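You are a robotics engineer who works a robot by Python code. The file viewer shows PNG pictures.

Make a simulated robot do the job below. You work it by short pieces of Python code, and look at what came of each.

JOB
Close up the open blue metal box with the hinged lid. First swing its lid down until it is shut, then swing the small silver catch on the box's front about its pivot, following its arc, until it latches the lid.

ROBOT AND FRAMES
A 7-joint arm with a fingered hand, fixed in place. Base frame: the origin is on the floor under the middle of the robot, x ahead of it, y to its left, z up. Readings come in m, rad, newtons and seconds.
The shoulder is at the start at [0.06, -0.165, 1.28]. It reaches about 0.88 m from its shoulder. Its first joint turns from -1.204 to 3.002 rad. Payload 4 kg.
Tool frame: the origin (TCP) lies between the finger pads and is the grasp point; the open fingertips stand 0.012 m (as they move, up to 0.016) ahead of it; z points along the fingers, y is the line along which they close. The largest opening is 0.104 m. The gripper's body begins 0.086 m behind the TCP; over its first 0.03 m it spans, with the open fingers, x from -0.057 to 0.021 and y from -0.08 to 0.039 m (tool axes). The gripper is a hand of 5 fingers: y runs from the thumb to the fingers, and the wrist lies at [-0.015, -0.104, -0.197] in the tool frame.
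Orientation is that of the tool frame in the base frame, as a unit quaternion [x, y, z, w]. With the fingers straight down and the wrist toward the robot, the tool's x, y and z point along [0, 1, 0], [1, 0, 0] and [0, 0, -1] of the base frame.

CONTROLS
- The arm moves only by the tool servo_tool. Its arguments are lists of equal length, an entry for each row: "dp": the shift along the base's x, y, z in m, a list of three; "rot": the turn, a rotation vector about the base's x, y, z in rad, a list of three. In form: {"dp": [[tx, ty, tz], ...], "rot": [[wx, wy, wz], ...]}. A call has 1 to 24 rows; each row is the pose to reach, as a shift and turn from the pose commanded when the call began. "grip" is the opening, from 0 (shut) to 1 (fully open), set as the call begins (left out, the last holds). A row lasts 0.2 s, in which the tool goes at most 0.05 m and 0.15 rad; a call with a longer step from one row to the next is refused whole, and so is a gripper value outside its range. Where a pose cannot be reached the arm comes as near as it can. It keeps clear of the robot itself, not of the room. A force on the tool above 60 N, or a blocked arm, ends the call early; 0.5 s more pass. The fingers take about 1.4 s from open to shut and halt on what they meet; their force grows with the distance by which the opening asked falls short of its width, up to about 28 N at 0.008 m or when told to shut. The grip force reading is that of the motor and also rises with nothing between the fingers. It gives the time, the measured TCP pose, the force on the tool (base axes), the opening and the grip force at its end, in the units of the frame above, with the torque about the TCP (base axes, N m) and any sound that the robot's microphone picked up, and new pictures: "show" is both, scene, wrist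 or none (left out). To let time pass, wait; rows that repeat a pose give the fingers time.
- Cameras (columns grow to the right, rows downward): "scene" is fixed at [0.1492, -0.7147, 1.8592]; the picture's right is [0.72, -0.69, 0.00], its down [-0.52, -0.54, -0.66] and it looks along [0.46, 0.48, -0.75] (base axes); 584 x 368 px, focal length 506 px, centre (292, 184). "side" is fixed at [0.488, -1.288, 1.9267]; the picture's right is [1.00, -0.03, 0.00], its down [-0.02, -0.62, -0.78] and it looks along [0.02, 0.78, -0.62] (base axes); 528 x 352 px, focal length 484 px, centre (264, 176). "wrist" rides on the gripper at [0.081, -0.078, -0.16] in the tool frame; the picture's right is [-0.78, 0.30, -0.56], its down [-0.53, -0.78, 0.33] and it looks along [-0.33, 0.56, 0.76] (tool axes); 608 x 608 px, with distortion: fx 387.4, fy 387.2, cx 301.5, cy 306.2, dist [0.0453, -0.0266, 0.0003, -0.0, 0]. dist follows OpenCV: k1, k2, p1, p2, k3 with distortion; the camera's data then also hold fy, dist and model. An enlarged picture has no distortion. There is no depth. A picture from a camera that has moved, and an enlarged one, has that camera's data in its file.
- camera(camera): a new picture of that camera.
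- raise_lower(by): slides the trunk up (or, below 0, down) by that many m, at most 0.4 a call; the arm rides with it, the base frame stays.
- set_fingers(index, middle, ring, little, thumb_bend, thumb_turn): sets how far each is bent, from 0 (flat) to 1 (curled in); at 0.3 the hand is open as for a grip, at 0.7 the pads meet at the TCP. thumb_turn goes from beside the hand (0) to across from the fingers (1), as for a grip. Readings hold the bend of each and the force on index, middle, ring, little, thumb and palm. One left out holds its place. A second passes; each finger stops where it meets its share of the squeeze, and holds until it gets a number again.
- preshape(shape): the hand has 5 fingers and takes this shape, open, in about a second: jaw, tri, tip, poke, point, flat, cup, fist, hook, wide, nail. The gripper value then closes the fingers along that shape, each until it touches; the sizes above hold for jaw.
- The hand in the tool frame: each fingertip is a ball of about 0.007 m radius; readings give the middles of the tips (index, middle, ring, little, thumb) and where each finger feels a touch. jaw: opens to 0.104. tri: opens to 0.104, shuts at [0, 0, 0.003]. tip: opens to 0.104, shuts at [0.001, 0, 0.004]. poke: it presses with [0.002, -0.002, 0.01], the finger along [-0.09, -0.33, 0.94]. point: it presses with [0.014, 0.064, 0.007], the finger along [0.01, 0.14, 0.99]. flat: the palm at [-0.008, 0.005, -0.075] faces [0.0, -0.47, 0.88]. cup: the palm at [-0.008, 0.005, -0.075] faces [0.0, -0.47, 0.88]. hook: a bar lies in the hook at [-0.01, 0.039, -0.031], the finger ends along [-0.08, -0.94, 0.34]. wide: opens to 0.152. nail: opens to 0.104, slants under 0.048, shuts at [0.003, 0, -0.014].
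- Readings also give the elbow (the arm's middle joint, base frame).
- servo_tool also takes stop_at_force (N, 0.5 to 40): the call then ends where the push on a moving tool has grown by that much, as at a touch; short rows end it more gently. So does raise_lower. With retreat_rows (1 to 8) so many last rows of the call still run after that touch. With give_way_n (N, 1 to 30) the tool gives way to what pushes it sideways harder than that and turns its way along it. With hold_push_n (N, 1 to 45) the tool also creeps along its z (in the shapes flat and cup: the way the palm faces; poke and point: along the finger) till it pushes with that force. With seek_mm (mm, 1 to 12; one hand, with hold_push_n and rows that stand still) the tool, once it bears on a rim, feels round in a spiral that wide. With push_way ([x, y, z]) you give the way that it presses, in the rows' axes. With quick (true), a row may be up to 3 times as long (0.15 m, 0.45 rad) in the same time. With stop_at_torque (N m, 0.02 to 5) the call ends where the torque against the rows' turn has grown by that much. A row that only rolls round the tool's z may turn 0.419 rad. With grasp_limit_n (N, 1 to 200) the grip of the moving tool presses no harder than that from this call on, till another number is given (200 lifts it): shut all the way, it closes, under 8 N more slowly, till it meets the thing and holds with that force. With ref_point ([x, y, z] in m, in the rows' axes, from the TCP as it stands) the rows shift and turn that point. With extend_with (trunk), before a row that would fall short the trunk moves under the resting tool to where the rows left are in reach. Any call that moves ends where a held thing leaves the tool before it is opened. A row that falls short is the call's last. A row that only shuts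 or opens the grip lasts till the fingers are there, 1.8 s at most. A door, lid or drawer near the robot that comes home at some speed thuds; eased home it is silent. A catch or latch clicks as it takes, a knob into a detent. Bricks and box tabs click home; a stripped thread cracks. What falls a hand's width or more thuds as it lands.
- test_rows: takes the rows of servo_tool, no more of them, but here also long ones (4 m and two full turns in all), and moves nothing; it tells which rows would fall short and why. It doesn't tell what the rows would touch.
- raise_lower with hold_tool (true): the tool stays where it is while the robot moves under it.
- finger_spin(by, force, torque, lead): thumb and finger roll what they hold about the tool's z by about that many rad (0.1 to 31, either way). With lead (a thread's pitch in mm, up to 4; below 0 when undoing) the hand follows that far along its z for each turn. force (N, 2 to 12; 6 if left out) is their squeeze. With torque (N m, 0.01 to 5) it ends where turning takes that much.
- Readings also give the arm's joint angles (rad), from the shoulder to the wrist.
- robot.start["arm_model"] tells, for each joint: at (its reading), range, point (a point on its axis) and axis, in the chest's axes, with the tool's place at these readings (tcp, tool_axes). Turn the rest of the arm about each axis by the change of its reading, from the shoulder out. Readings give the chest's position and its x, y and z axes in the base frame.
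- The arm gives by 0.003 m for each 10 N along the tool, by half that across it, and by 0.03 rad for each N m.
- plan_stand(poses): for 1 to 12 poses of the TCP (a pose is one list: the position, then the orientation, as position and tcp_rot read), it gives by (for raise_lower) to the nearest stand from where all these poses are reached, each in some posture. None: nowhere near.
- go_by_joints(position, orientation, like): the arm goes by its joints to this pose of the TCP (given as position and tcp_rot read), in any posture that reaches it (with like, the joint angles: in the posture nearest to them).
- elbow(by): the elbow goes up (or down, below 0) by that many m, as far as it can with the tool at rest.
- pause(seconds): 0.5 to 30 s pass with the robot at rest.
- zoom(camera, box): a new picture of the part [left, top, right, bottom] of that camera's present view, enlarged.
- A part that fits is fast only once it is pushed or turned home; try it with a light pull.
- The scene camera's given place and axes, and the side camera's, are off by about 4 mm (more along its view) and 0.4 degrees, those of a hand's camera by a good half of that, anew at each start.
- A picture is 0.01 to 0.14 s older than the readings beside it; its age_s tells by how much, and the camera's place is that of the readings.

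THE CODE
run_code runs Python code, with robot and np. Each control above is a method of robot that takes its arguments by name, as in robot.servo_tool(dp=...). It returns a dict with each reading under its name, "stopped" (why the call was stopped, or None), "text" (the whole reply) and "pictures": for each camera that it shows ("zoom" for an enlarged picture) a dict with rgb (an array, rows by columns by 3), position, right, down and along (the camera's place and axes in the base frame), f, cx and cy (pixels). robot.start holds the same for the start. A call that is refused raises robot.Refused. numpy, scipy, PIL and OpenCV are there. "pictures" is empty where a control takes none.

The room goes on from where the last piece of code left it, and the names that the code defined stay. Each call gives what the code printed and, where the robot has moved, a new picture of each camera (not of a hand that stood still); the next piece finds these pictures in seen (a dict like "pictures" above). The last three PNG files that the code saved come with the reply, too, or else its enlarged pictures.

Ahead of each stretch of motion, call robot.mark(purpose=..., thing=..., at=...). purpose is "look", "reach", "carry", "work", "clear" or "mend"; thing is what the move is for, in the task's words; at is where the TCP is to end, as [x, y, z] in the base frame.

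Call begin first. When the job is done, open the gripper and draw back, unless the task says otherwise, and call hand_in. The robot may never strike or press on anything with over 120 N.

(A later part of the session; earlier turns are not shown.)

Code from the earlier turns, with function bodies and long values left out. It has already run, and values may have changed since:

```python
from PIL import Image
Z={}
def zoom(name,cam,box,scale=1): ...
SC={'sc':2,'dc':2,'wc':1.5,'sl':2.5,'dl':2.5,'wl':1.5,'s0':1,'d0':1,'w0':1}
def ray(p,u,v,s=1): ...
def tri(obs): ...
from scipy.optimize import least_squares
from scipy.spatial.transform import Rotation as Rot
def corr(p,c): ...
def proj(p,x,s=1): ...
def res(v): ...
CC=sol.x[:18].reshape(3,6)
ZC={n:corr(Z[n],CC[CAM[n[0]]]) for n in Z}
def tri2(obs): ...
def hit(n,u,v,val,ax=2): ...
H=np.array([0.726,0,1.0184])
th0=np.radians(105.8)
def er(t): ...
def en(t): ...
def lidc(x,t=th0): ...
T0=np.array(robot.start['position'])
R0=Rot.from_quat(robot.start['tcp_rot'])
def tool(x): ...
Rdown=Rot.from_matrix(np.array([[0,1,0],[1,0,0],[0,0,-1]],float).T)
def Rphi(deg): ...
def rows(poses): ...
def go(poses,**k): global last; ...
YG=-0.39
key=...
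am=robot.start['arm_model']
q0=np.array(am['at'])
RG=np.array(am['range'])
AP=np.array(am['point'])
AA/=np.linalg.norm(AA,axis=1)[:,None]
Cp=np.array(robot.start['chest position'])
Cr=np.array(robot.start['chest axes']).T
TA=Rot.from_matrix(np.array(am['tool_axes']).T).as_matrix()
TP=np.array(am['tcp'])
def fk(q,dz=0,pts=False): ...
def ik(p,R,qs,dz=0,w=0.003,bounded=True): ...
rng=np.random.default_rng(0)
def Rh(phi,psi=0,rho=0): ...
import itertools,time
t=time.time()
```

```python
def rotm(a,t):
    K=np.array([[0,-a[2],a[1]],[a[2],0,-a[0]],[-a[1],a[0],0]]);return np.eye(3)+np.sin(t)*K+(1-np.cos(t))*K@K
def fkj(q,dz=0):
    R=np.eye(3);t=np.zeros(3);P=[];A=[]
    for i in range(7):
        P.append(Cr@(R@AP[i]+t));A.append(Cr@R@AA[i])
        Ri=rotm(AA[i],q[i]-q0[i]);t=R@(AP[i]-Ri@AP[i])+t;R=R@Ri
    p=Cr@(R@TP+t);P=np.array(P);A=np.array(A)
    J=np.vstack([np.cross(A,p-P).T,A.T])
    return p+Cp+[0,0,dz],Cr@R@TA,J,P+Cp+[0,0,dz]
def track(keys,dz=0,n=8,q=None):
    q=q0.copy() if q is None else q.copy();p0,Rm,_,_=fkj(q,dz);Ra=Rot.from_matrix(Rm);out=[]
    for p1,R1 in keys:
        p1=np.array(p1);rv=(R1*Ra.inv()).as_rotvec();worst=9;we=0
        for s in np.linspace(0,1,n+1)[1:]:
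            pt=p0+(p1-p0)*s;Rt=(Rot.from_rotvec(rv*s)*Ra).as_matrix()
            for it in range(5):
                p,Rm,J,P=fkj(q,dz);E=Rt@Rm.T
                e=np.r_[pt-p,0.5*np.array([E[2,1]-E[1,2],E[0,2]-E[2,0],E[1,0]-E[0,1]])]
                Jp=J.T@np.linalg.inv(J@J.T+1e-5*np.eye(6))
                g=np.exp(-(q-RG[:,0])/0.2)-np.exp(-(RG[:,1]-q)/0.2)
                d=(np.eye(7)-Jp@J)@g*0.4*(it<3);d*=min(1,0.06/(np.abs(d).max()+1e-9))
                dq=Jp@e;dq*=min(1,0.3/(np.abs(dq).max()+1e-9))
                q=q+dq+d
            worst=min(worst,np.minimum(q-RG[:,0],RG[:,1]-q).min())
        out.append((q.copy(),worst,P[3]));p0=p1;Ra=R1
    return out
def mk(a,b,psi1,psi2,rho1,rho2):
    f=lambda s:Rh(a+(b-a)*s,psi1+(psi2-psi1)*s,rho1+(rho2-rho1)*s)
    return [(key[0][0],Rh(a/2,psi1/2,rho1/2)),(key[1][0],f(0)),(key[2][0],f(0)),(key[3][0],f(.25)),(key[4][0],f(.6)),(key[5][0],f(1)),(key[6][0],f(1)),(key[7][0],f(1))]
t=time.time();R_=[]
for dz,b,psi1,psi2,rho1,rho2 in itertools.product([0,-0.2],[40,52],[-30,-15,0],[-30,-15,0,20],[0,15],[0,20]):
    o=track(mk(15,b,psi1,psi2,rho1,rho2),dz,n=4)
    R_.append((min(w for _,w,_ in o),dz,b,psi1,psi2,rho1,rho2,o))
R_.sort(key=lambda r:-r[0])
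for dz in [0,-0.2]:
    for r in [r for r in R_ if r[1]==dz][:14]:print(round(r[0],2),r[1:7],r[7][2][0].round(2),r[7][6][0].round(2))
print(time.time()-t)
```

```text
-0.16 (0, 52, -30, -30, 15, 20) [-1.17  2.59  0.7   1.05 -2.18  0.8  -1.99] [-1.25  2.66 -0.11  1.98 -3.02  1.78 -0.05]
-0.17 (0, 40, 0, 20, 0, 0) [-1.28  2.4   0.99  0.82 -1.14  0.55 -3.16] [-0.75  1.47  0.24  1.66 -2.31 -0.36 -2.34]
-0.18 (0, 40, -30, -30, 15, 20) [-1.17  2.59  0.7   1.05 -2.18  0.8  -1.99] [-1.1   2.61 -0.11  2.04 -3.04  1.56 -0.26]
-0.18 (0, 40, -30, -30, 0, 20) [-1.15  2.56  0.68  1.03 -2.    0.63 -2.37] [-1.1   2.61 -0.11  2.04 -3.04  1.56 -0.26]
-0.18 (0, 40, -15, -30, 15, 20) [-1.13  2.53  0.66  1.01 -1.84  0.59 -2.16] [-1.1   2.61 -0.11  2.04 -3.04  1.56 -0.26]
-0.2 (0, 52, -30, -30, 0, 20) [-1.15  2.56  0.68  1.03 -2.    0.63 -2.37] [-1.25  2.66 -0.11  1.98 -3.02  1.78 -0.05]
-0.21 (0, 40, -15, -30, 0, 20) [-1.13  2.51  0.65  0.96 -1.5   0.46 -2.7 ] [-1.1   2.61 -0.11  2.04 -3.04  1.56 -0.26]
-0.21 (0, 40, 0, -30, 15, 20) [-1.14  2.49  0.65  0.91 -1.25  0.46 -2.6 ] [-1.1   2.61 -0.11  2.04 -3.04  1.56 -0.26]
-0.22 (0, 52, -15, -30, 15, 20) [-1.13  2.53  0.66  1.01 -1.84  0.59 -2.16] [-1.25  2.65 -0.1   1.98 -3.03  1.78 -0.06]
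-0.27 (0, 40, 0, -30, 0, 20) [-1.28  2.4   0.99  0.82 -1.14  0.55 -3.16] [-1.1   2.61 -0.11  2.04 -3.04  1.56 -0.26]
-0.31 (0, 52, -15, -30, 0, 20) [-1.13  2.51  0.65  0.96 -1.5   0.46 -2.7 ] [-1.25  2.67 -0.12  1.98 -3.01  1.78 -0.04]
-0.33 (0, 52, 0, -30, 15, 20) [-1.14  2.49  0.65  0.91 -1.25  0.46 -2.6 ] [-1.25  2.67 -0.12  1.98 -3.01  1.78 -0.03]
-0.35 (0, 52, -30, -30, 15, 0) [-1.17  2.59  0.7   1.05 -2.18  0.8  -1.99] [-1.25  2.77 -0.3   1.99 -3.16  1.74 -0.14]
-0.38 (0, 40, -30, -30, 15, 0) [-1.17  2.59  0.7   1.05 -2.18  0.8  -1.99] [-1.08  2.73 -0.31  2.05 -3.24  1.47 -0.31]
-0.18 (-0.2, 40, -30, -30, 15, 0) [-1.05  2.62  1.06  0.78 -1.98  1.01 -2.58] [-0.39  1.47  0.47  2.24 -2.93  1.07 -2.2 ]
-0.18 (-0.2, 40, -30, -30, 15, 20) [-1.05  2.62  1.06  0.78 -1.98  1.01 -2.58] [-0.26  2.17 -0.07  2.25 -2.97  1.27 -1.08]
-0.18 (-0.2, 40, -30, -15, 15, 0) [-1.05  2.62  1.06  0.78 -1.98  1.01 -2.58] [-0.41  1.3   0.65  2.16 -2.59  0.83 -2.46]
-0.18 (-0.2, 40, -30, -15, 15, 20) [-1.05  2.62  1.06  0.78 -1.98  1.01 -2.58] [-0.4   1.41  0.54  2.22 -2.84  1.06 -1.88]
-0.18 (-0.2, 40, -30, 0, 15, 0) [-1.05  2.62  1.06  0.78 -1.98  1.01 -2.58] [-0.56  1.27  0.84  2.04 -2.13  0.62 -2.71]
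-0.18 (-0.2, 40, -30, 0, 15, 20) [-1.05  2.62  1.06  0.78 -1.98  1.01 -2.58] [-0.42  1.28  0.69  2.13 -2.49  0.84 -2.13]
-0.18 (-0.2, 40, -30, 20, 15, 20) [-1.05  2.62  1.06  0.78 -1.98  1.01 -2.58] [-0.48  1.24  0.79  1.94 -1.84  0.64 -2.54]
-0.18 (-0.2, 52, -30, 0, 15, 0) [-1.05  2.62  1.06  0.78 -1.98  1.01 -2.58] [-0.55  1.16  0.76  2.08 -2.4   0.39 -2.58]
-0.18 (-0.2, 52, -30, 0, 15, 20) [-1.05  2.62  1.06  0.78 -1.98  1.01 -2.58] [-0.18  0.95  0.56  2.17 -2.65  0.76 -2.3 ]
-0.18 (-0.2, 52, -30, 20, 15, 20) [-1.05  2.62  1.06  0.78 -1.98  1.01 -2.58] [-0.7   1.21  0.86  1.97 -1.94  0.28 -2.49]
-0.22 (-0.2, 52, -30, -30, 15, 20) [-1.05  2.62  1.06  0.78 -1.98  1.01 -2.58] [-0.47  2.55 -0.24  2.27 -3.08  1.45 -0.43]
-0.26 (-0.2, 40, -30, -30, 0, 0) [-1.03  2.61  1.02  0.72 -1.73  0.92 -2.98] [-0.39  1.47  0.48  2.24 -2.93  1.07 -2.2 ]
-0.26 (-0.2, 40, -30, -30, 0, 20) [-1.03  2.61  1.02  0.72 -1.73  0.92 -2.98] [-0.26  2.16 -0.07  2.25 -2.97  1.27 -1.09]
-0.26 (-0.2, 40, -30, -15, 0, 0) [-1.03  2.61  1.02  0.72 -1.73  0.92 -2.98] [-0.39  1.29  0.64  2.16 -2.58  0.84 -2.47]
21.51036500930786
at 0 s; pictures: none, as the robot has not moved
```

```python
t=time.time();R_=[]
for psi1,rho1 in itertools.product([-25,-12,0],[0,12]):
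    qs,e=ik(np.array(key[1][0]),Rh(16,psi1,rho1),np.array([1.5,0.8,-1.3,0.9,-1.8,0.8,-2.6]))
    Ps=np.array([fk(q0+(qs-q0)*s)[0] for s in np.linspace(0,1,11)]);u=(Ps[-1]-Ps[0]);u/=np.linalg.norm(u)
    print(psi1,rho1,qs.round(2),round(e,4),'dev',np.linalg.norm(np.cross(Ps-Ps[0],u),axis=1).max().round(3),Ps[5],Ps[8])
    for b,psi2,rho2 in itertools.product([35,45,55],[-15,0,15,30],[0,15,30]):
        o=track(mk(16,b,psi1,psi2,rho1,rho2)[1:],0,n=4,q=qs)
        R_.append((min(w for _,w,_ in o),b,psi1,psi2,rho1,rho2,o))
R_.sort(key=lambda r:-r[0])
for r in R_[:50]:print(round(r[0],2),r[1:6],r[6][1][0].round(2),r[6][3][0].round(2),r[6][5][0].round(2),r[6][5][2].round(2))
print(time.time()-t)
```

```text
1.49 -1.73  1.72 -1.9   0.2  -2.45] [ 0.92  1.56 -1.57  1.61 -2.01 -0.55 -2.27] [ 0.08 -0.5   1.27]
-0.14 (35, -12, 30, 0, 15) [ 1.77  0.78 -1.88  0.96 -1.84  0.66 -2.79] [ 1.73  1.46 -1.82  1.74 -2.    0.39 -2.36] [ 1.41  1.59 -1.95  1.64 -2.35 -0.31 -1.88] [ 0.07 -0.51  1.27]
-0.14 (35, -25, 30, 0, 15) [ 1.77  0.74 -1.91  1.03 -2.18  0.77 -2.57] [ 1.7   1.45 -1.79  1.79 -2.22  0.47 -2.19] [ 1.31  1.59 -1.86  1.64 -2.35 -0.32 -1.89] [ 0.07 -0.51  1.27]
-0.15 (35, -12, 30, 12, 15) [ 1.68  0.79 -1.69  1.01 -2.15  0.81 -2.46] [ 1.58  1.46 -1.66  1.76 -2.12  0.46 -2.19] [ 1.23  1.59 -1.78  1.64 -2.34 -0.32 -1.89] [ 0.07 -0.51  1.27]
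-0.15 (35, -25, 30, 12, 15) [ 1.72  0.73 -1.83  1.06 -2.38  0.9  -2.29] [ 1.66  1.45 -1.74  1.81 -2.31  0.54 -2.04] [ 1.08  1.59 -1.63  1.64 -2.33 -0.32 -1.9 ] [ 0.07 -0.51  1.27]
-0.37 (45, 0, 30, 12, 15) [ 1.64  0.81 -1.6   0.92 -1.86  0.74 -2.67] [ 1.49  1.49 -1.63  1.75 -2.13  0.26 -2.16] [-0.53  1.4   0.05  1.61 -2.38 -0.41 -2.04] [ 0.05 -0.5   1.22]
-0.44 (55, 0, 30, 0, 15) [ 1.65  0.81 -1.62  0.84 -1.58  0.69 -3.08] [ 1.24  1.51 -1.44  1.74 -2.62  0.08 -1.78] [-0.39  1.29 -0.07  1.55 -2.36 -0.56 -2.18] [ 0.04 -0.49  1.18]
-0.45 (35, 0, 0, 12, 30) [ 1.64  0.81 -1.6   0.92 -1.86  0.74 -2.67] [ 1.58  1.4  -1.65  1.89 -2.57  0.83 -1.75] [ 0.75  1.57 -1.26  2.02 -3.32  0.77 -0.98] [ 0.08 -0.51  1.27]
-0.45 (35, 0, 0, 0, 30) [ 1.65  0.81 -1.62  0.84 -1.58  0.69 -3.08] [ 1.65  1.41 -1.73  1.88 -2.55  0.75 -1.83] [ 0.79  1.57 -1.3   2.02 -3.32  0.77 -0.98] [ 0.08 -0.51  1.27]
-0.45 (35, -12, 0, 12, 30) [ 1.68  0.79 -1.69  1.01 -2.15  0.81 -2.46] [ 1.62  1.37 -1.7   1.91 -2.65  0.92 -1.71] [ 0.79  1.57 -1.3   2.02 -3.32  0.77 -0.98] [ 0.08 -0.51  1.27]
-0.45 (35, -12, 0, 0, 30) [ 1.77  0.78 -1.88  0.96 -1.84  0.66 -2.79] [ 1.71  1.38 -1.8   1.9  -2.64  0.84 -1.78] [ 0.84  1.57 -1.35  2.02 -3.32  0.77 -0.98] [ 0.08 -0.51  1.27]
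-0.45 (35, -25, 0, 0, 30) [ 1.77  0.74 -1.91  1.03 -2.18  0.77 -2.57] [ 1.71  1.35 -1.81  1.93 -2.72  0.94 -1.75] [ 0.86  1.57 -1.36  2.02 -3.32  0.77 -0.98] [ 0.08 -0.51  1.27]
-0.45 (35, -25, 0, 12, 30) [ 1.72  0.73 -1.83  1.06 -2.38  0.9  -2.29] [ 1.71  1.33 -1.83  1.93 -2.73  1.01 -1.66] [ 0.88  1.57 -1.39  2.02 -3.32  0.77 -0.98] [ 0.08 -0.51  1.27]
-0.47 (35, -25, -15, 12, 30) [ 1.72  0.73 -1.83  1.06 -2.38  0.9  -2.29] [ 1.78  1.26 -1.94  1.95 -2.83  1.18 -1.61] [ 1.75  1.41 -2.35  2.07 -3.33  1.17 -0.99] [ 0.13 -0.5   1.28]
-0.47 (35, -25, -15, 0, 30) [ 1.77  0.74 -1.91  1.03 -2.18  0.77 -2.57] [ 1.75  1.28 -1.89  1.95 -2.83  1.11 -1.71] [ 1.75  1.41 -2.34  2.07 -3.33  1.17 -0.99] [ 0.13 -0.5   1.28]
-0.47 (35, -12, -15, 0, 30) [ 1.77  0.78 -1.88  0.96 -1.84  0.66 -2.79] [ 1.72  1.33 -1.84  1.94 -2.77  1.02 -1.73] [ 1.75  1.41 -2.34  2.07 -3.33  1.17 -0.99] [ 0.13 -0.5   1.28]
-0.47 (35, -12, -15, 12, 30) [ 1.68  0.79 -1.69  1.01 -2.15  0.81 -2.46] [ 1.66  1.31 -1.77  1.94 -2.78  1.09 -1.66] [ 1.75  1.41 -2.34  2.07 -3.33  1.17 -0.99] [ 0.13 -0.5   1.28]
-0.47 (35, 0, -15, 0, 30) [ 1.65  0.81 -1.62  0.84 -1.58  0.69 -3.08] [ 1.66  1.36 -1.76  1.92 -2.7   0.93 -1.76] [ 1.74  1.41 -2.33  2.07 -3.33  1.17 -1.  ] [ 0.13 -0.5   1.28]
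-0.47 (35, 0, -15, 12, 30) [ 1.64  0.81 -1.6   0.92 -1.86  0.74 -2.67] [ 1.61  1.34 -1.7   1.93 -2.72  1.   -1.69] [ 1.74  1.41 -2.33  2.07 -3.33  1.17 -1.  ] [ 0.13 -0.5   1.28]
-0.5 (35, -12, 15, 0, 30) [ 1.77  0.78 -1.88  0.96 -1.84  0.66 -2.79] [ 1.71  1.43 -1.79  1.85 -2.46  0.66 -1.86] [ 1.38  1.63 -1.87  1.91 -3.37  0.38 -0.8 ] [ 0.06 -0.51  1.27]
-0.5 (35, -25, 15, 12, 30) [ 1.72  0.73 -1.83  1.06 -2.38  0.9  -2.29] [ 1.68  1.39 -1.76  1.89 -2.59  0.84 -1.72] [ 1.38  1.63 -1.87  1.91 -3.37  0.38 -0.8 ] [ 0.06 -0.51  1.27]
-0.5 (35, -25, 15, 0, 30) [ 1.77  0.74 -1.91  1.03 -2.18  0.77 -2.57] [ 1.69  1.4  -1.77  1.88 -2.57  0.77 -1.81] [ 1.37  1.63 -1.86  1.91 -3.37  0.38 -0.8 ] [ 0.06 -0.51  1.27]
-0.51 (35, 0, 15, 0, 30) [ 1.65  0.81 -1.62  0.84 -1.58  0.69 -3.08] [ 1.64  1.44 -1.72  1.81 -2.33  0.58 -1.95] [ 1.33  1.62 -1.82  1.91 -3.37  0.38 -0.79] [ 0.06 -0.51  1.28]
-0.51 (35, -12, 15, 12, 30) [ 1.68  0.79 -1.69  1.01 -2.15  0.81 -2.46] [ 1.59  1.41 -1.66  1.86 -2.49  0.75 -1.78] [ 1.31  1.62 -1.8   1.91 -3.37  0.38 -0.79] [ 0.06 -0.51  1.28]
-0.51 (45, -25, 30, 12, 0) [ 1.72  0.73 -1.83  1.06 -2.38  0.9  -2.29] [ 1.6   1.49 -1.74  1.8  -2.44  0.32 -2.07] [-0.17  1.45 -0.38  1.49 -2.48 -0.64 -2.11] [ 0.07 -0.5   1.23]
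-0.51 (35, 0, 15, 12, 30) [ 1.64  0.81 -1.6   0.92 -1.86  0.74 -2.67] [ 1.57  1.43 -1.63  1.83 -2.37  0.66 -1.85] [ 1.28  1.62 -1.78  1.91 -3.38  0.38 -0.78] [ 0.06 -0.51  1.28]
-0.57 (35, 0, -15, 12, 15) [ 1.64  0.81 -1.6   0.92 -1.86  0.74 -2.67] [ 1.6   1.38 -1.68  1.91 -2.68  0.87 -1.86] [ 0.66  1.51 -1.18  2.05 -3.43  0.92 -1.28] [ 0.09 -0.5   1.25]
-0.57 (35, 0, -15, 0, 15) [ 1.65  0.81 -1.62  0.84 -1.58  0.69 -3.08] [ 1.67  1.39 -1.76  1.9  -2.64  0.8  -1.95] [ 0.68  1.51 -1.21  2.05 -3.43  0.92 -1.28] [ 0.09 -0.5   1.26]
-0.57 (35, -12, -15, 12, 15) [ 1.68  0.79 -1.69  1.01 -2.15  0.81 -2.46] [ 1.64  1.35 -1.74  1.93 -2.75  0.96 -1.83] [ 0.74  1.51 -1.27  2.05 -3.44  0.93 -1.27] [ 0.09 -0.5   1.26]
-0.57 (35, -12, -15, 0, 15) [ 1.77  0.78 -1.88  0.96 -1.84  0.66 -2.79] [ 1.72  1.36 -1.83  1.93 -2.72  0.89 -1.91] [ 0.76  1.51 -1.29  2.05 -3.44  0.93 -1.27] [ 0.09 -0.5   1.26]
-0.57 (35, -25, -15, 0, 15) [ 1.77  0.74 -1.91  1.03 -2.18  0.77 -2.57] [ 1.73  1.32 -1.86  1.94 -2.79  0.99 -1.89] [ 0.82  1.52 -1.35  2.05 -3.44  0.93 -1.27] [ 0.09 -0.5   1.26]
-0.57 (35, -25, -15, 12, 15) [ 1.72  0.73 -1.83  1.06 -2.38  0.9  -2.29] [ 1.75  1.3  -1.88  1.95 -2.81  1.06 -1.79] [ 0.88  1.52 -1.41  2.05 -3.44  0.93 -1.26] [ 0.09 -0.5   1.26]
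-0.59 (45, -25, -15, 0, 30) [ 1.77  0.74 -1.91  1.03 -2.18  0.77 -2.57] [ 1.71  1.31 -1.9   1.98 -2.99  1.11 -1.57] [ 2.09  1.09 -3.    2.04 -3.45  1.4  -0.42] [ 0.21 -0.46  1.34]
-0.6 (45, -12, -15, 12, 30) [ 1.68  0.79 -1.69  1.01 -2.15  0.81 -2.46] [ 1.6   1.33 -1.77  1.97 -2.94  1.07 -1.52] [ 2.07  1.13 -2.95  2.04 -3.47  1.38 -0.47] [ 0.2  -0.47  1.33]
-0.61 (45, -25, -15, 12, 30) [ 1.72  0.73 -1.83  1.06 -2.38  0.9  -2.29] [ 1.77  1.27 -1.99  1.98 -2.98  1.18 -1.47] [ 2.06  1.15 -2.94  2.04 -3.47  1.38 -0.49] [ 0.19 -0.47  1.33]
-0.61 (45, -12, -15, 0, 30) [ 1.77  0.78 -1.88  0.96 -1.84  0.66 -2.79] [ 1.64  1.35 -1.81  1.97 -2.94  1.   -1.59] [ 2.08  1.1  -2.99  2.04 -3.45  1.4  -0.43] [ 0.21 -0.47  1.34]
-0.61 (55, -25, -15, 12, 30) [ 1.72  0.73 -1.83  1.06 -2.38  0.9  -2.29] [ 1.8   1.28 -2.09  2.   -3.13  1.19 -1.31] [ 1.96  0.84 -3.13  1.99 -3.41  1.66 -0.04] [ 0.28 -0.42  1.35]
-0.64 (45, 0, -15, 12, 30) [ 1.64  0.81 -1.6   0.92 -1.86  0.74 -2.67] [ 1.53  1.37 -1.67  1.96 -2.89  0.97 -1.54] [ 2.03  1.2  -2.87  2.04 -3.49  1.36 -0.54] [ 0.18 -0.48  1.32]
-0.64 (35, 0, -15, 12, 0) [ 1.64  0.81 -1.6   0.92 -1.86  0.74 -2.67] [ 1.61  1.4  -1.69  1.89 -2.6   0.74 -2.06] [ 0.29  1.57 -0.82  2.02 -3.5   0.69 -1.4 ] [ 0.08 -0.51  1.27]
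-0.64 (35, -12, -15, 12, 0) [ 1.68  0.79 -1.69  1.01 -2.15  0.81 -2.46] [ 1.64  1.38 -1.73  1.92 -2.68  0.84 -2.02] [ 0.32  1.57 -0.85  2.02 -3.5   0.69 -1.4 ] [ 0.08 -0.51  1.27]
-0.64 (35, 0, -15, 0, 0) [ 1.65  0.81 -1.62  0.84 -1.58  0.69 -3.08] [ 1.7   1.41 -1.78  1.87 -2.54  0.67 -2.17] [ 0.34  1.57 -0.87  2.02 -3.5   0.69 -1.4 ] [ 0.08 -0.51  1.27]
-0.64 (35, -12, -15, 0, 0) [ 1.77  0.78 -1.88  0.96 -1.84  0.66 -2.79] [ 1.74  1.39 -1.84  1.9  -2.63  0.76 -2.12] [ 0.39  1.57 -0.92  2.02 -3.5   0.69 -1.4 ] [ 0.08 -0.51  1.27]
-0.64 (35, -25, -15, 0, 0) [ 1.77  0.74 -1.91  1.03 -2.18  0.77 -2.57] [ 1.74  1.35 -1.85  1.92 -2.72  0.87 -2.09] [ 0.4   1.57 -0.93  2.02 -3.5   0.69 -1.4 ] [ 0.08 -0.51  1.27]
-0.64 (35, -25, -15, 12, 0) [ 1.72  0.73 -1.83  1.06 -2.38  0.9  -2.29] [ 1.73  1.34 -1.85  1.94 -2.76  0.93 -1.98] [ 0.42  1.57 -0.95  2.02 -3.5   0.69 -1.4 ] [ 0.08 -0.51  1.27]
-0.64 (45, 0, -15, 0, 30) [ 1.65  0.81 -1.62  0.84 -1.58  0.69 -3.08] [ 1.56  1.39 -1.7   1.96 -2.89  0.9  -1.61] [ 2.01  1.23 -2.83  2.04 -3.5   1.35 -0.57] [ 0.18 -0.48  1.31]
28.206445693969727
at 0 s; pictures: none, as the robot has not moved
```

```python
def mk2(yg,a,b,psi1,psi2,rho1,rho2):
    f=lambda s:Rh(a+(b-a)*s,psi1+(psi2-psi1)*s,rho1+(rho2-rho1)*s)
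    K=[([0.5,(yg-0.31)/2,1.31],Rh(a/2,psi1/2,rho1/2)),([0.778,yg,1.225],f(0)),([0.783,yg,1.152],f(0))]
    for s in np.linspace(0,1,9)[1:]:
        t=th0*(1-s);K.append((H+er(t)*(0.14+0.02*s)+en(t)*0.015+[0,yg,0],f(s)))
    K+=[([0.54,yg-0.01,1.04],f(1)),([0.53,-0.43,1.02],f(1)),([0.54,-0.43,1.05],f(1)),([0.575,-0.43,1.08],f(1)),([0.52,-0.43,1.16],f(1))]
    return K
t=time.time();RES={}
for yg,a in [(-0.39,20),(-0.46,25)]:
  for psi1,rho1 in [(0,15),(0,25),(10,25)]:
    line=''
    for psi2,rho2 in [(10,10),(20,10),(30,10),(10,20),(20,20),(30,20),(20,30),(30,30)]:
        s=robot.test_rows(**rows(mk2(yg,a,50,psi1,psi2,rho1,rho2)))['text'].split('\n')[0]
        RES[(yg,a,psi1,rho1,psi2,rho2)]=s
        line+=f' {psi2},{rho2}:'+('OK' if s.startswith('every') else s.split('(row')[1].split(' at its')[0].replace(' joint ','j')[:12])+' |'
        if time.time()-t>100:break
    print(yg,a,psi1,rho1,line)
print(time.time()-t)
```

```text
-0.39 20 0 15  10,10: 8:j1, 5 | 20,10: 8:j1, 5 | 30,10: 9:j1, 5 | 10,20: 8:j1, 5 | 20,20: 9:j1, 5 | 30,20: 9:j1, 5 | 20,30: 9:j1, 5 | 30,30: 9:j1, 5 |
-0.39 20 0 25  10,10: 8:j1, 5 | 20,10: 8:j1, 5 | 30,10: 9:j1, 5 | 10,20: 8:j1, 5 | 20,20: 9:j1, 5 | 30,20: 9:j1, 5 | 20,30: 9:j1, 5 | 30,30: 9:j1, 5 |
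-0.39 20 10 25  10,10:OK | 20,10:OK | 30,10:OK | 10,20: 8:j1, 5 | 20,20:OK | 30,20:OK | 20,30:OK | 30,30:OK |
-0.46 25 0 15  10,10:OK | 20,10:OK | 30,10: 8:j1, 7 | 10,20:OK | 20,20:OK | 30,20:OK | 20,30:OK | 30,30:OK |
-0.46 25 0 25  10,10:OK | 20,10:OK | 30,10:OK | 10,20:OK | 20,20:OK | 30,20: 16:j1, 5 | 20,30:OK | 30,30:OK |
-0.46 25 10 25  10,10:OK | 20,10:OK | 30,10: 8:j7 | 10,20:OK | 20,20:OK | 30,20: 9:j7 | 20,30:OK | 30,30:OK |
19.463457345962524
at 0 s; pictures: scene, wrist, side
```

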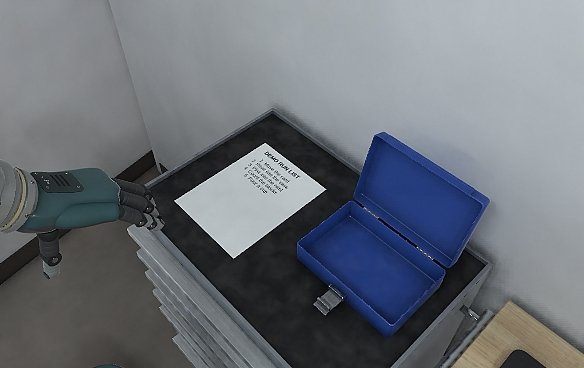

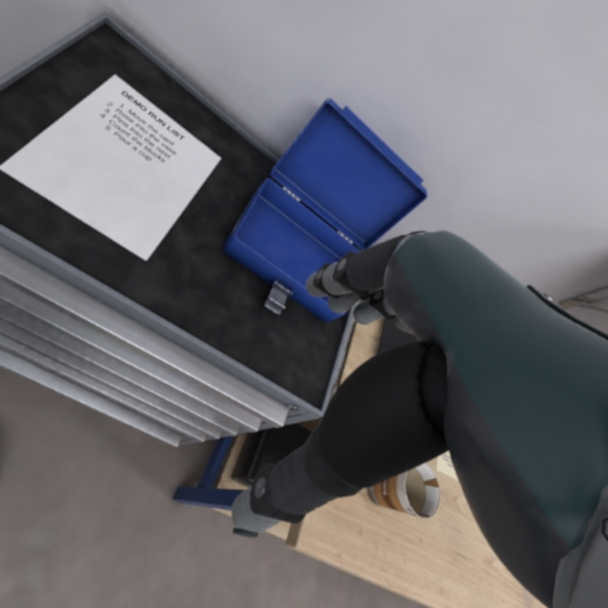

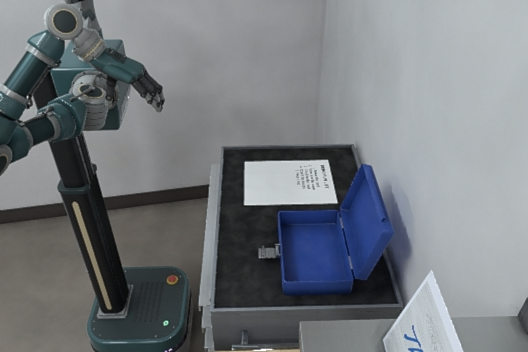

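```python
def angs(Rm):
    # phi,psi,rho of Rh
    M=(Rdown.inv()*Rot.from_matrix(Rm)).as_euler('XYZ',degrees=True);return np.array([-M[0],M[1],M[2]])
print(angs(Rh(30,10,20).as_matrix()))
def optimise(yg,a,b):
    K=mk2(yg,a,b,0,20,15,15);N=len(K)
    ph=np.array([angs(R.as_matrix())[0] for p,R in K])
    qa=np.array([-1.0,2.4,0.6,0.9,-1.2,0.4,-2.7]);qb=np.array([-0.8,1.3,0.3,1.7,-2.3,-0.4,-2.3])
    Q=[ (q0+qa)/2,qa,qa]+[qa+(qb-qa)*s for s in np.linspace(0,1,9)[1:]]+[qb]*5
    def f(v):
        Q=v.reshape(N,7);r=[];A=[]
        for i,q in enumerate(Q):
            p,Rm,J,P=fkj(q);an=angs(Rm);A.append(an)
            r+=list((p-K[i][0])*300)
            r+=[(an[0]-ph[i])*(0.05 if i==0 else 0.2),an[1]*0.03,an[2]*0.04]
            r+=list(4*np.exp(-(q-RG[:,0])/0.15))+list(4*np.exp(-(RG[:,1]-q)/0.15))
        r+=list((np.diff(Q,axis=0)*2).ravel())+list((Q[0]-q0)*0.5)+list((np.diff(np.array(A),axis=0)[1:]*0.15).ravel())
        return np.array(r)
    s=least_squares(f,np.array(Q).ravel(),max_nfev=25)
    Q=s.x.reshape(N,7)
    for q in Q:
        p,Rm,J,P=fkj(q);print(q.round(2),angs(Rm).round(0),p.round(3),P[3].round(2),np.minimum(q-RG[:,0],RG[:,1]-q).min().round(2))
    return Q
t=time.time()
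Qa=optimise(-0.46,24,50);print(time.time()-t)
```

```text
[30. 10. 20.]
[-0.07  2.16  0.27  1.71 -1.26  1.12 -2.64] [-2. -1. 11.] [ 0.5   -0.385  1.31 ] [ 0.09 -0.44  1.47] 0.36
[-0.97  2.4   0.5   0.99 -1.44  0.24 -2.59] [28. -9.  8.] [ 0.777 -0.46   1.225] [ 0.28 -0.39  1.41] 0.17
[-1.08  2.44  0.37  0.97 -1.46  0.04 -2.46] [28. -7.  6.] [ 0.781 -0.46   1.153] [ 0.3  -0.38  1.39] 0.07
[-0.96  2.33  0.34  1.14 -1.54  0.   -2.45] [29. -4.  4.] [ 0.747 -0.46   1.16 ] [ 0.27 -0.41  1.4 ] 0.19
[-0.86  2.21  0.32  1.27 -1.63 -0.05 -2.45] [31. -0.  2.] [ 0.714 -0.46   1.164] [ 0.23 -0.43  1.4 ] 0.29
[-0.77  2.07  0.3   1.39 -1.72 -0.1  -2.48] [34.  3.  1.] [ 0.68  -0.46   1.159] [ 0.19 -0.46  1.39] 0.38
[-0.69  1.92  0.28  1.49 -1.82 -0.14 -2.51] [37.  6. -1.] [ 0.647 -0.46   1.147] [ 0.15 -0.48  1.36] 0.46
[-0.63  1.77  0.25  1.56 -1.91 -0.18 -2.55] [40.  8. -1.] [ 0.618 -0.46   1.127] [ 0.12 -0.5   1.33] 0.45
[-0.58  1.64  0.19  1.6  -2.   -0.23 -2.59] [42. 10. -1.] [ 0.593 -0.46   1.101] [ 0.09 -0.5   1.29] 0.42
[-0.36  1.4   0.06  1.63 -2.21 -0.18 -2.59] [46.  9. -0.] [ 0.576 -0.46   1.069] [ 0.06 -0.5   1.22] 0.41
[-0.32  1.23  0.06  1.61 -2.36 -0.19 -2.6 ] [49.  8.  1.] [ 0.566 -0.46   1.033] [ 0.04 -0.49  1.17] 0.4
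[-0.53  1.19  0.28  1.67 -2.41 -0.2  -2.57] [50.  7.  2.] [ 0.54 -0.47  1.04] [ 0.01 -0.48  1.17] 0.44
[-0.48  1.05  0.27  1.77 -2.47 -0.11 -2.63] [50.  8.  3.] [ 0.53 -0.43  1.02] [-0.   -0.46  1.12] 0.37
[-0.45  1.04  0.32  1.81 -2.47 -0.   -2.62] [50.  7.  4.] [ 0.54 -0.43  1.05] [ 0.   -0.46  1.12] 0.38
[-0.25  1.05  0.24  1.79 -2.46  0.13 -2.63] [50.  6.  5.] [ 0.575 -0.43   1.08 ] [ 0.04 -0.46  1.12] 0.38
[-0.56  1.05  0.67  2.04 -2.37  0.3  -2.61] [51.  4.  6.] [ 0.52 -0.43  1.16] [-0.01 -0.47  1.14] 0.39
45.67488360404968
at 0 s; pictures: none, as the robot has not moved
```

```python
t=time.time()
for yg,a in [(-0.47,18),(-0.47,23),(-0.49,20)]:
  for psi1,rho1 in [(-12,5),(-6,5),(-12,12),(-6,12),(0,12)]:
    line=''
    for psi2,rho2 in [(5,0),(12,0),(20,0),(5,8),(12,8),(20,8)]:
        s=robot.test_rows(**rows(mk2(yg,a,50,psi1,psi2,rho1,rho2)))['text'].split('\n')[0]
        line+=f' {psi2},{rho2}:'+('OK' if s.startswith('every') else s.split('(row')[1].split(' at its')[0].replace(' joint ','j')[:12])+' |'
    print(yg,a,psi1,rho1,line)
print(time.time()-t)
```

```text
-0.47 18 -12 5  5,0:OK | 12,0:OK | 20,0:OK | 5,8:OK | 12,8:OK | 20,8:OK |
-0.47 18 -6 5  5,0: 2:j1, 7 | 12,0: 2:j1, 7 | 20,0: 2:j1, 7 | 5,8: 2:j1, 7 | 12,8: 2:j1, 7 | 20,8: 2:j1, 7 |
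-0.47 18 -12 12  5,0: 9:j1, 5 | 12,0: 9:j1, 5 | 20,0:OK | 5,8: 9:j1, 5 | 12,8: 9:j1, 5 | 20,8: 9:j1, 5 |
-0.47 18 -6 12  5,0:OK | 12,0:OK | 20,0: 8:j1, 7 | 5,8:OK | 12,8:OK | 20,8:OK |
-0.47 18 0 12  5,0: 2:j1, 7 | 12,0: 2:j1, 7 | 20,0: 2:j1, 7 | 5,8: 2:j1, 7 | 12,8: 2:j1, 7 | 20,8: 2:j1, 7 |
-0.47 23 -12 5  5,0: 8:j1, 5 | 12,0: 9:j1, 5 | 20,0:OK | 5,8:OK | 12,8: 8:j1, 5 | 20,8: 9:j1, 5 |
-0.47 23 -6 5  5,0: 2:j1, 7 | 12,0: 2:j1, 7 | 20,0: 2:j1, 7 | 5,8: 2:j1, 7 | 12,8: 2:j1, 7 | 20,8: 2:j1, 7 |
-0.47 23 -12 12  5,0: 8:j1, 5 | 12,0: 8:j1, 5 | 20,0: 9:j1 | 5,8: 8:j1, 5 | 12,8: 8:j1, 5 | 20,8: 9:j1, 5 |
-0.47 23 -6 12  5,0:OK | 12,0:OK | 20,0:OK | 5,8:OK | 12,8:OK | 20,8:OK |
-0.47 23 0 12  5,0:OK | 12,0:OK | 20,0: 8:j7 | 5,8:OK | 12,8:OK | 20,8: 8:j7 |
-0.49 20 -12 5  5,0: 2:j1, 7 | 12,0: 2:j1, 7 | 20,0: 2:j1, 7 | 5,8: 2:j1, 7 | 12,8: 2:j1, 7 | 20,8: 2:j1, 7 |
-0.49 20 -6 5  5,0: 2:j1, 7 | 12,0: 2:j1, 7 | 20,0: 2:j1, 7 | 5,8: 2:j1, 7 | 12,8: 2:j1, 7 | 20,8: 2:j1, 7 |
-0.49 20 -12 12  5,0: 9:j1, 5 | 12,0: 9:j1, 5 | 20,0:OK | 5,8: 9:j1, 5 | 12,8: 9:j1, 5 | 20,8:OK |
-0.49 20 -6 12  5,0: 9:j5 | 12,0:OK | 20,0: 8:j7 | 5,8: 9:j5 | 12,8: 9:j5 | 20,8: 8:j7 |
-0.49 20 0 12  5,0: 2:j1, 7 | 12,0: 2:j1, 7 | 20,0: 2:j1, 7 | 5,8: 2:j1, 7 | 12,8: 2:j1, 7 | 20,8: 2:j1, 7 |
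38.15353202819824
at 0 s; pictures: scene, wrist, side
```

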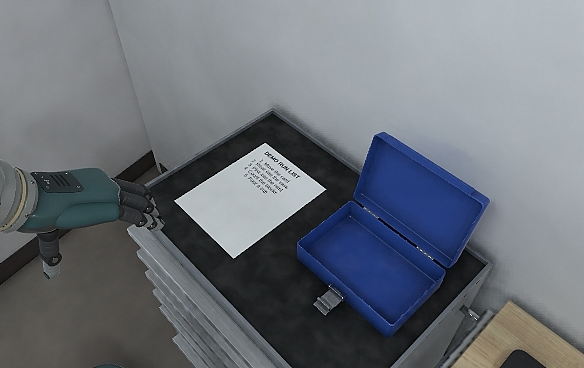

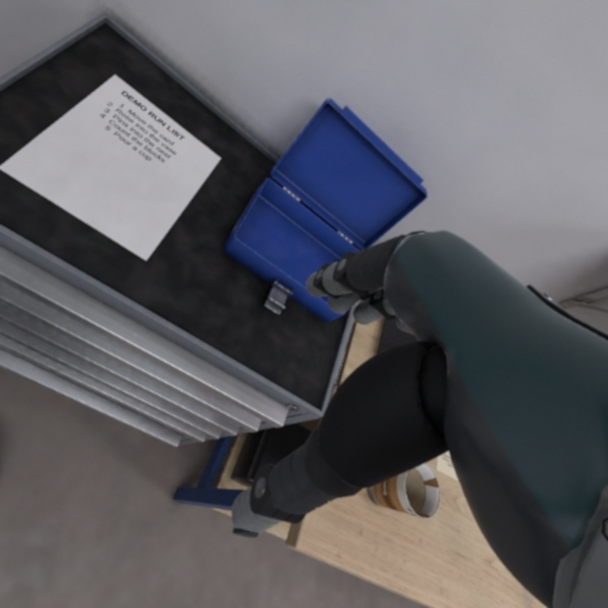

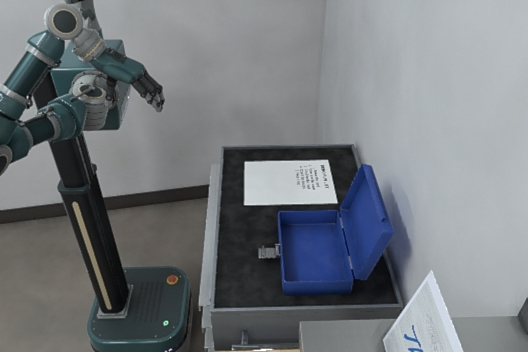

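```python
def bez(P,s):
    P=[np.array(p,float) for p in P]
    while len(P)>1:P=[a+(b-a)*s for a,b in zip(P,P[1:])]
    return P[0]
def ease(n,a=0.25,b=0.3):
    tt=(np.arange(n)+.5)/n;v=np.minimum(1,np.minimum(tt/a if a else 1,(1-tt)/b if b else 1));v=np.sin(v*np.pi/2)
    return np.cumsum(v)/v.sum()
def curve(P,n,a=0.25,b=0.3):
    ss=np.linspace(0,1,300);pts=np.array([bez(P,s) for s in ss]);L=np.r_[0,np.cumsum(np.linalg.norm(np.diff(pts,axis=0),axis=1))];L/=L[-1]
    e=ease(n,a,b);return [bez(P,np.interp(x,L,ss)) for x in e],e
YG=-0.47;A1=np.array([22,-6,12.]);A2=np.array([50,12,5.])
PRE=np.array([0.772,YG,1.222])
pts,e=curve([T0,[0.45,-0.38,1.35],[0.73,-0.465,1.30],PRE],17)
app=[(p,Rh(*(A1*s))) for p,s in zip(pts,e)]
print(np.linalg.norm(np.diff([T0]+pts,axis=0),axis=1).round(3))
K=mk2(YG,22,50,-6,12,12,5)
chk=robot.test_rows(**rows(app+[K[2],K[4],K[6],K[8],K[10],K[12],K[14]]))['text'];print(chk)
if chk.startswith('every'):
    robot.mark(purpose='reach',thing='lid of the blue metal box',at=PRE.tolist())
    r=go(app,grip=0.48)
```

```text
[0.008 0.023 0.035 0.043 0.044 0.044 0.044 0.044 0.044 0.044 0.044 0.044 0.043 0.039 0.031 0.02  0.007]
every row is in reach
fingertips at the last pose, as now bent (base frame): [[0.615, -0.428, 1.123], [0.618, -0.444, 1.12], [0.617, -0.461, 1.119], [0.603, -0.48, 1.127], [0.538, -0.424, 1.035]]
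t: 4.5
position: [0.7718, -0.4686, 1.2208]
tcp_rot: [0.769, 0.609, 0.114, 0.159]
ft_force: [-1.3, 0.1, 0.0]
torque: [0.01, -0.01, -0.01]
opening: 0.0496
finger_force: 0.0
shape: jaw
bend: [0.51, 0.51, 0.5, 0.51, 0.51, 1.0]
finger forces: [0.1, 0.0, 0.0, 0.1, 0.0, 0.1]
fingertips: [[0.0067, 0.032, 0.004], [-0.0109, 0.0318, 0.0038], [-0.0261, 0.0331, 0.0002], [-0.0423, 0.0345, -0.0122], [0.0006, -0.0324, 0.0028]]
joint angles: [-0.988, 2.386, 0.579, 0.927, -1.237, 0.401, -2.773]
elbow: [0.2824, -0.3906, 1.4056]
joints allow a turn about the tool's z of: [0.0, 0.0]
trunk travel left (down, up): [-0.775, 0.135]
chest position: [0.004, -0.0039, 1.2794]
chest axes: [[1.0, 0.0, -0.0029], [0.0, 1.0, 0.0036], [0.0029, -0.0036, 1.0]]
at 5 s; pictures: scene, wrist, side
```

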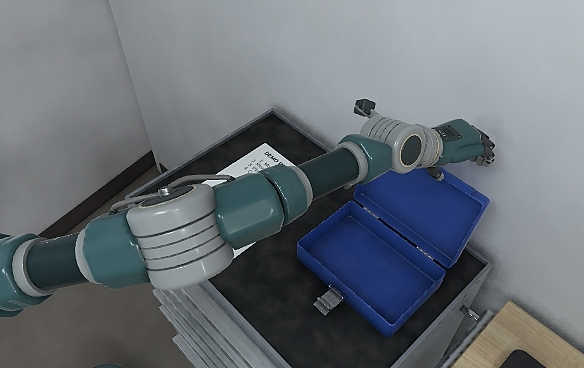

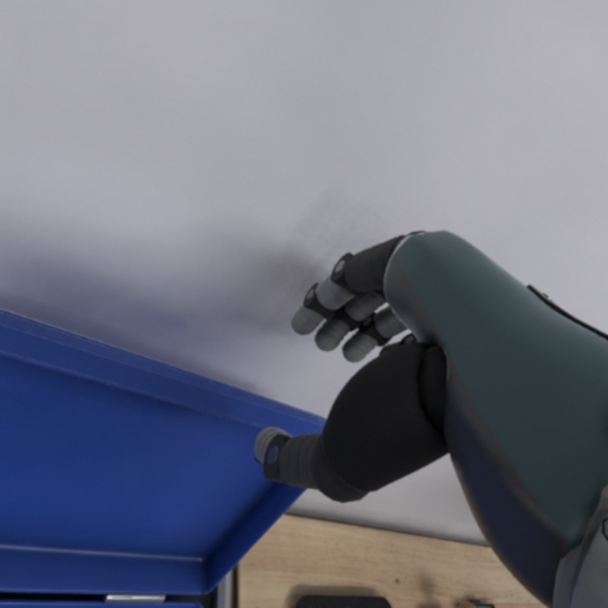

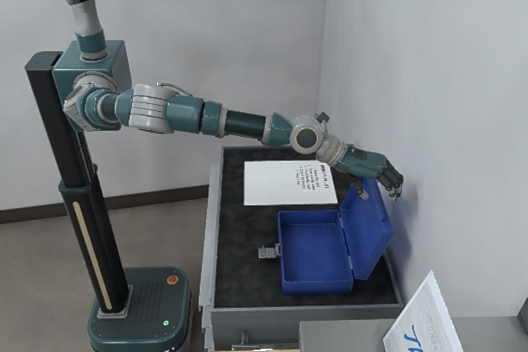

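```python
import cv2
def tips(r):return np.array(r['position'])+Rot.from_quat(r['tcp_rot']).apply(np.array(r['fingertips']))
def lidlines(t):
    P=lambda r,n,y:H+er(t)*r+en(t)*n+[0,y,0]
    L=[]
    for r_,n_,ya,yb in [(0.18,0,-0.327,-0.516),(0.18,0.006,-0.327,-0.516),(0.168,0,-0.298,-0.546),(0.168,0.026,-0.298,-0.546),(0,0,-0.472,-0.512),(0,0,-0.332,-0.372)]:L.append((P(r_,n_,ya),P(r_,n_,yb)))
    for y in [-0.298,-0.546]:
        for n_ in [0,0.026]:L.append((P(0.004,n_,y),P(0.168,n_,y)))
    return L
def wcorr(p,r):
    # carry the wrist camera's fitted error with the tool
    Rn=Rot.from_quat(r['tcp_rot'])*R0.inv()
    return corr(p,np.r_[Rn.apply(CC[2,:3]),Rn.apply(CC[2,3:])])
def view(name,cam,box,s,r,lines=(),balls=True):
    p=robot.zoom(camera=cam,box=box)['pictures']['zoom'];Z[name]=p;SC[name]=s
    pc=wcorr(p,r) if cam=='wrist' else corr(p,CC[0 if cam=='scene' else 1]);ZC[name]=pc
    im=cv2.resize(p['rgb'],None,fx=s,fy=s,interpolation=cv2.INTER_CUBIC)
    for a,b in lines:
        for k in np.linspace(0,1,21):
            u=proj(pc,a+(b-a)*k,s)
            if np.abs(u).max()<5000:cv2.circle(im,tuple(int(round(x)) for x in u),1,(255,255,0),-1)
    if balls:
        for x in tips(r):
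            u=proj(pc,x,s);rad=0.007*pc['f']*s/((x-pc['position'])@pc['along'])
            cv2.circle(im,tuple(int(round(x)) for x in u),int(rad),(255,60,60),1)
    Image.fromarray(im).save(name+'.png')
print(tips(r),[lidc(x) for x in tips(r)])
view('s1','scene',[400,110,520,230],2.5,r,lidlines(th0))
view('d1','side',[330,140,430,250],2.5,r,lidlines(th0))
view('w1','wrist',[80,220,468,608],1.6,r,lidlines(th0))
```

```text
[[ 0.8036 -0.4692  1.2292]
 [ 0.7993 -0.4862  1.2297]
 [ 0.7956 -0.5009  1.2338]
 [ 0.7885 -0.5156  1.2461]
 [ 0.7438 -0.4616  1.2058]] [array([0.224 , 0.0173]), array([0.2232, 0.013 ]), array([0.2262, 0.0083]), array([ 0.2361, -0.0018]), array([ 0.1852, -0.0339])]
at 5 s; pictures: s1.png, d1.png, w1.png
```

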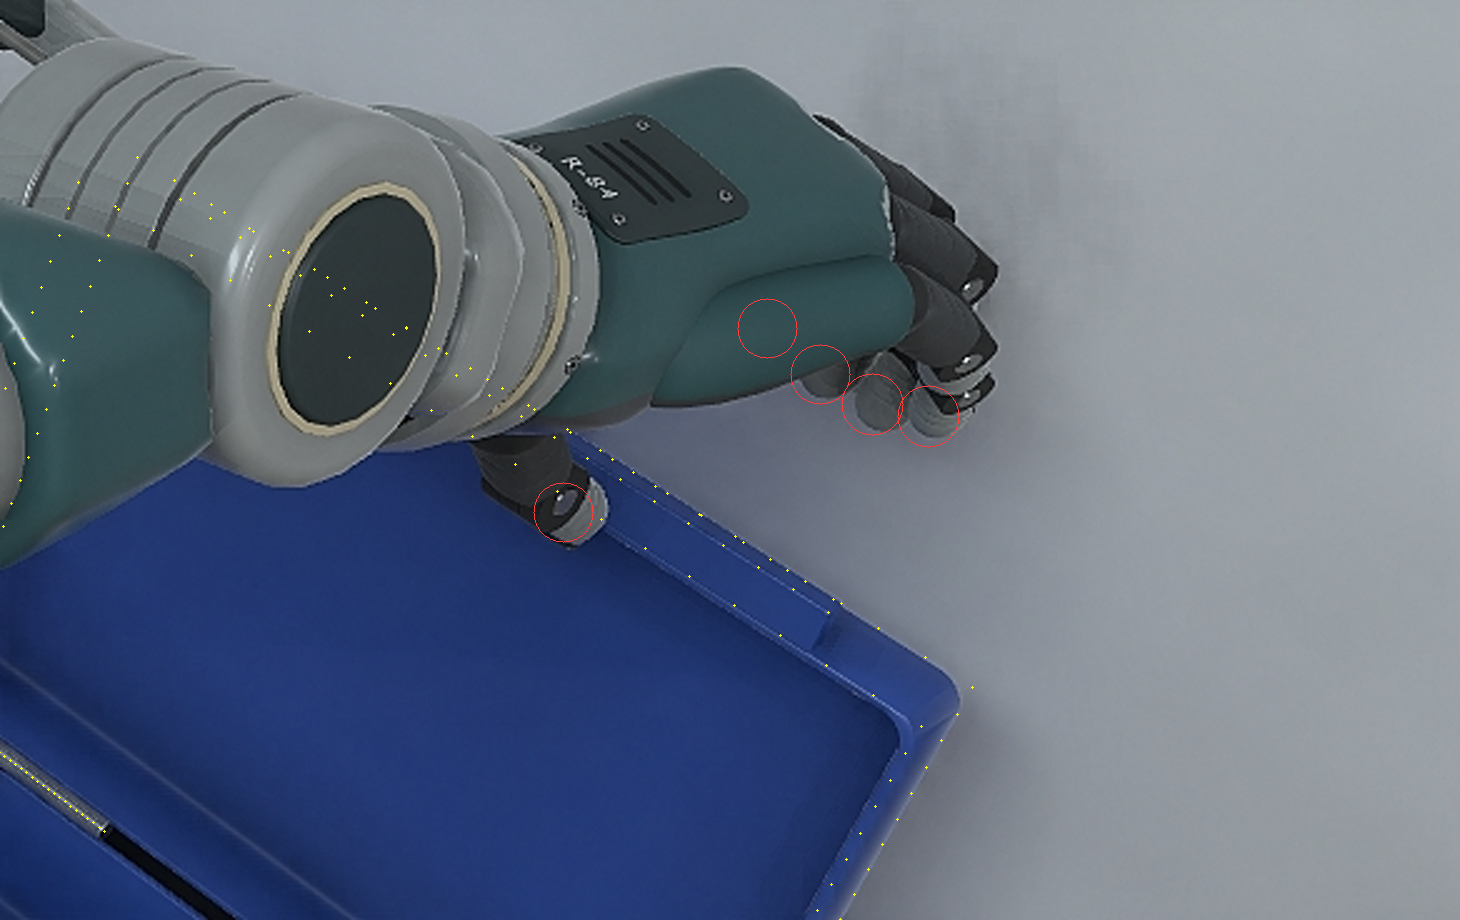

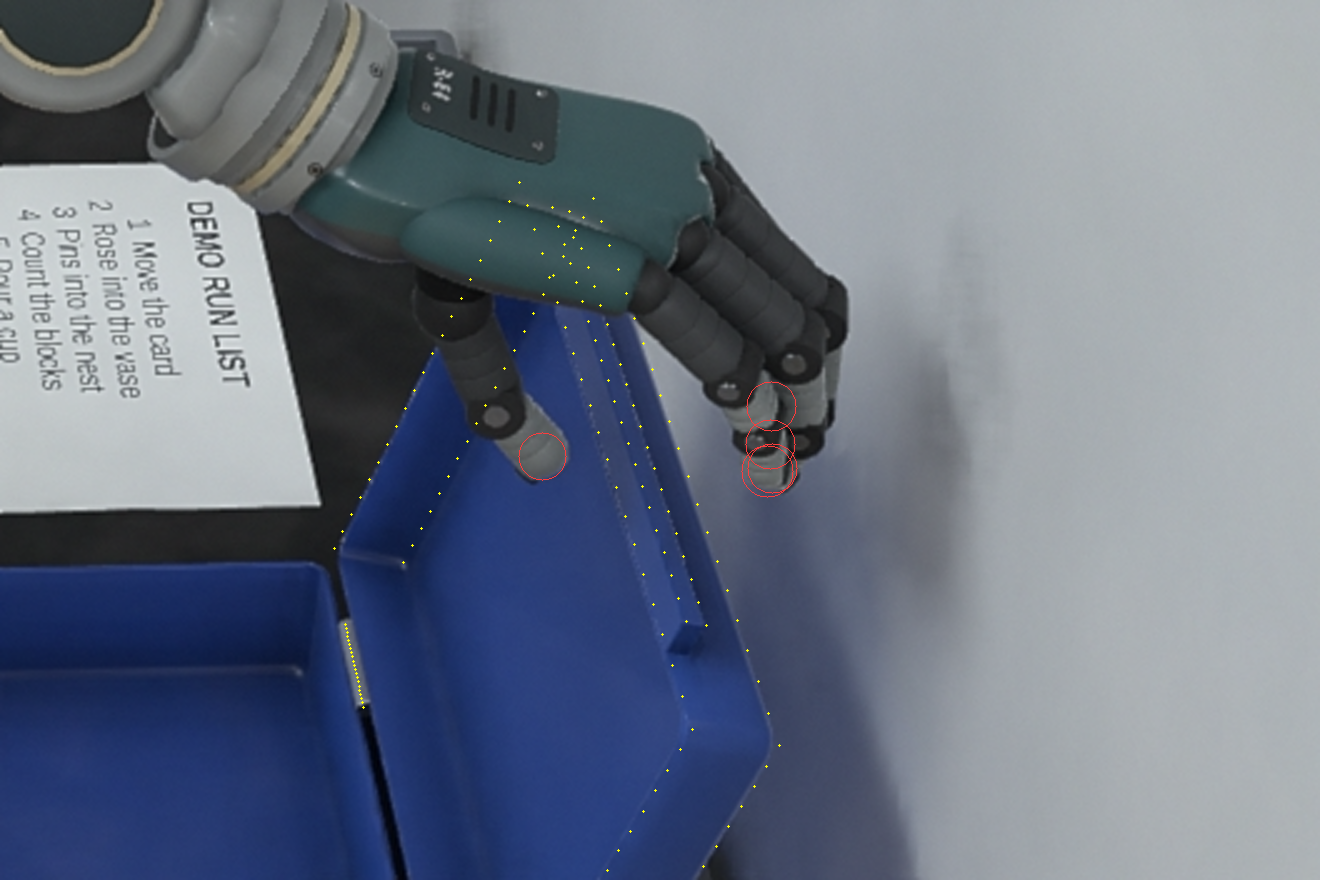

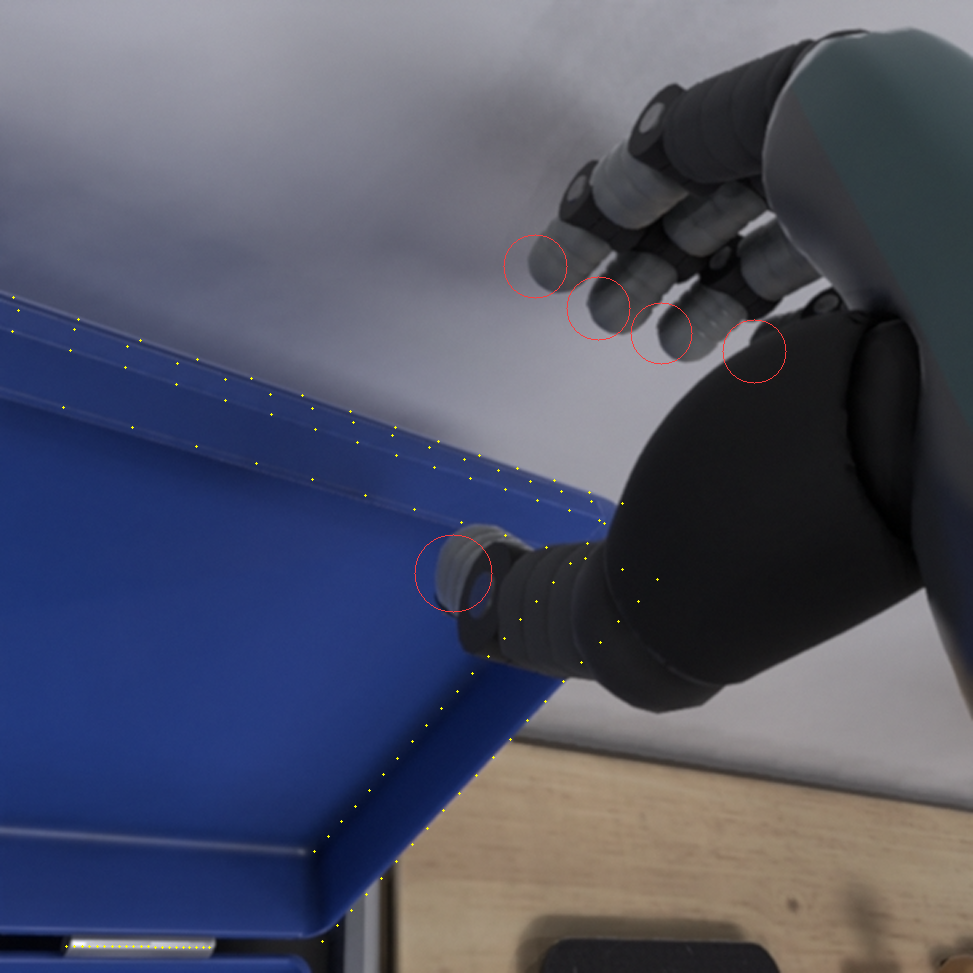

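```python
Tn=np.array(r['position']);Rn=Rot.from_quat(r['tcp_rot'])
def hit_tool(n,u,v,xt):
    o,d=ray(ZC[n],u,v,SC[n]);o=Rn.inv().apply(o-Tn);d=Rn.inv().apply(d);return o+d*(xt-o[0])/d[0]
for nm,uv,xt in [('thIP',(495,415),-0.008),('thMCP',(452,305),0.0),('ringPIP',(793,363),-0.038),('ringDIP',(805,443),-0.036),('litPIP',(728,390),-0.053),('litDIP',(757,440),-0.051),('midPIP',(828,325),-0.02)]:
    x=hit_tool('d1',*uv,xt);print(nm,x,Tn+Rn.apply(x))
for nm,uv in [('iPIP',(652,117)),('iDIP',(578,192))]:
    x=hit_tool('w1',*uv,0.015);print(nm,x,Tn+Rn.apply(x))
print(angs(Rn.as_matrix()))
```

```text
thIP [-0.008  -0.0391 -0.0206] [ 0.7271 -0.4661  1.225 ]
thMCP [ 0.     -0.0422 -0.0548] [ 0.7136 -0.454   1.2552]
ringPIP [-0.038   0.0484 -0.0426] [ 0.7908 -0.5111  1.2794]
ringDIP [-0.036   0.045  -0.0142] [ 0.7987 -0.5115  1.2518]
litPIP [-0.053  0.033 -0.049] [ 0.7711 -0.5218  1.2796]
litDIP [-0.051   0.0359 -0.0296] [ 0.7813 -0.5225  1.2628]
midPIP [-0.02    0.0571 -0.0395] [ 0.804  -0.4958  1.2795]
iPIP [ 0.015   0.0437 -0.0408] [ 0.7996 -0.4588  1.275 ]
iDIP [ 0.015   0.0346 -0.0219] [ 0.7983 -0.4589  1.254 ]
[21.7698 -6.0638 12.0789]
at 5 s; pictures: none, as the robot has not moved
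```

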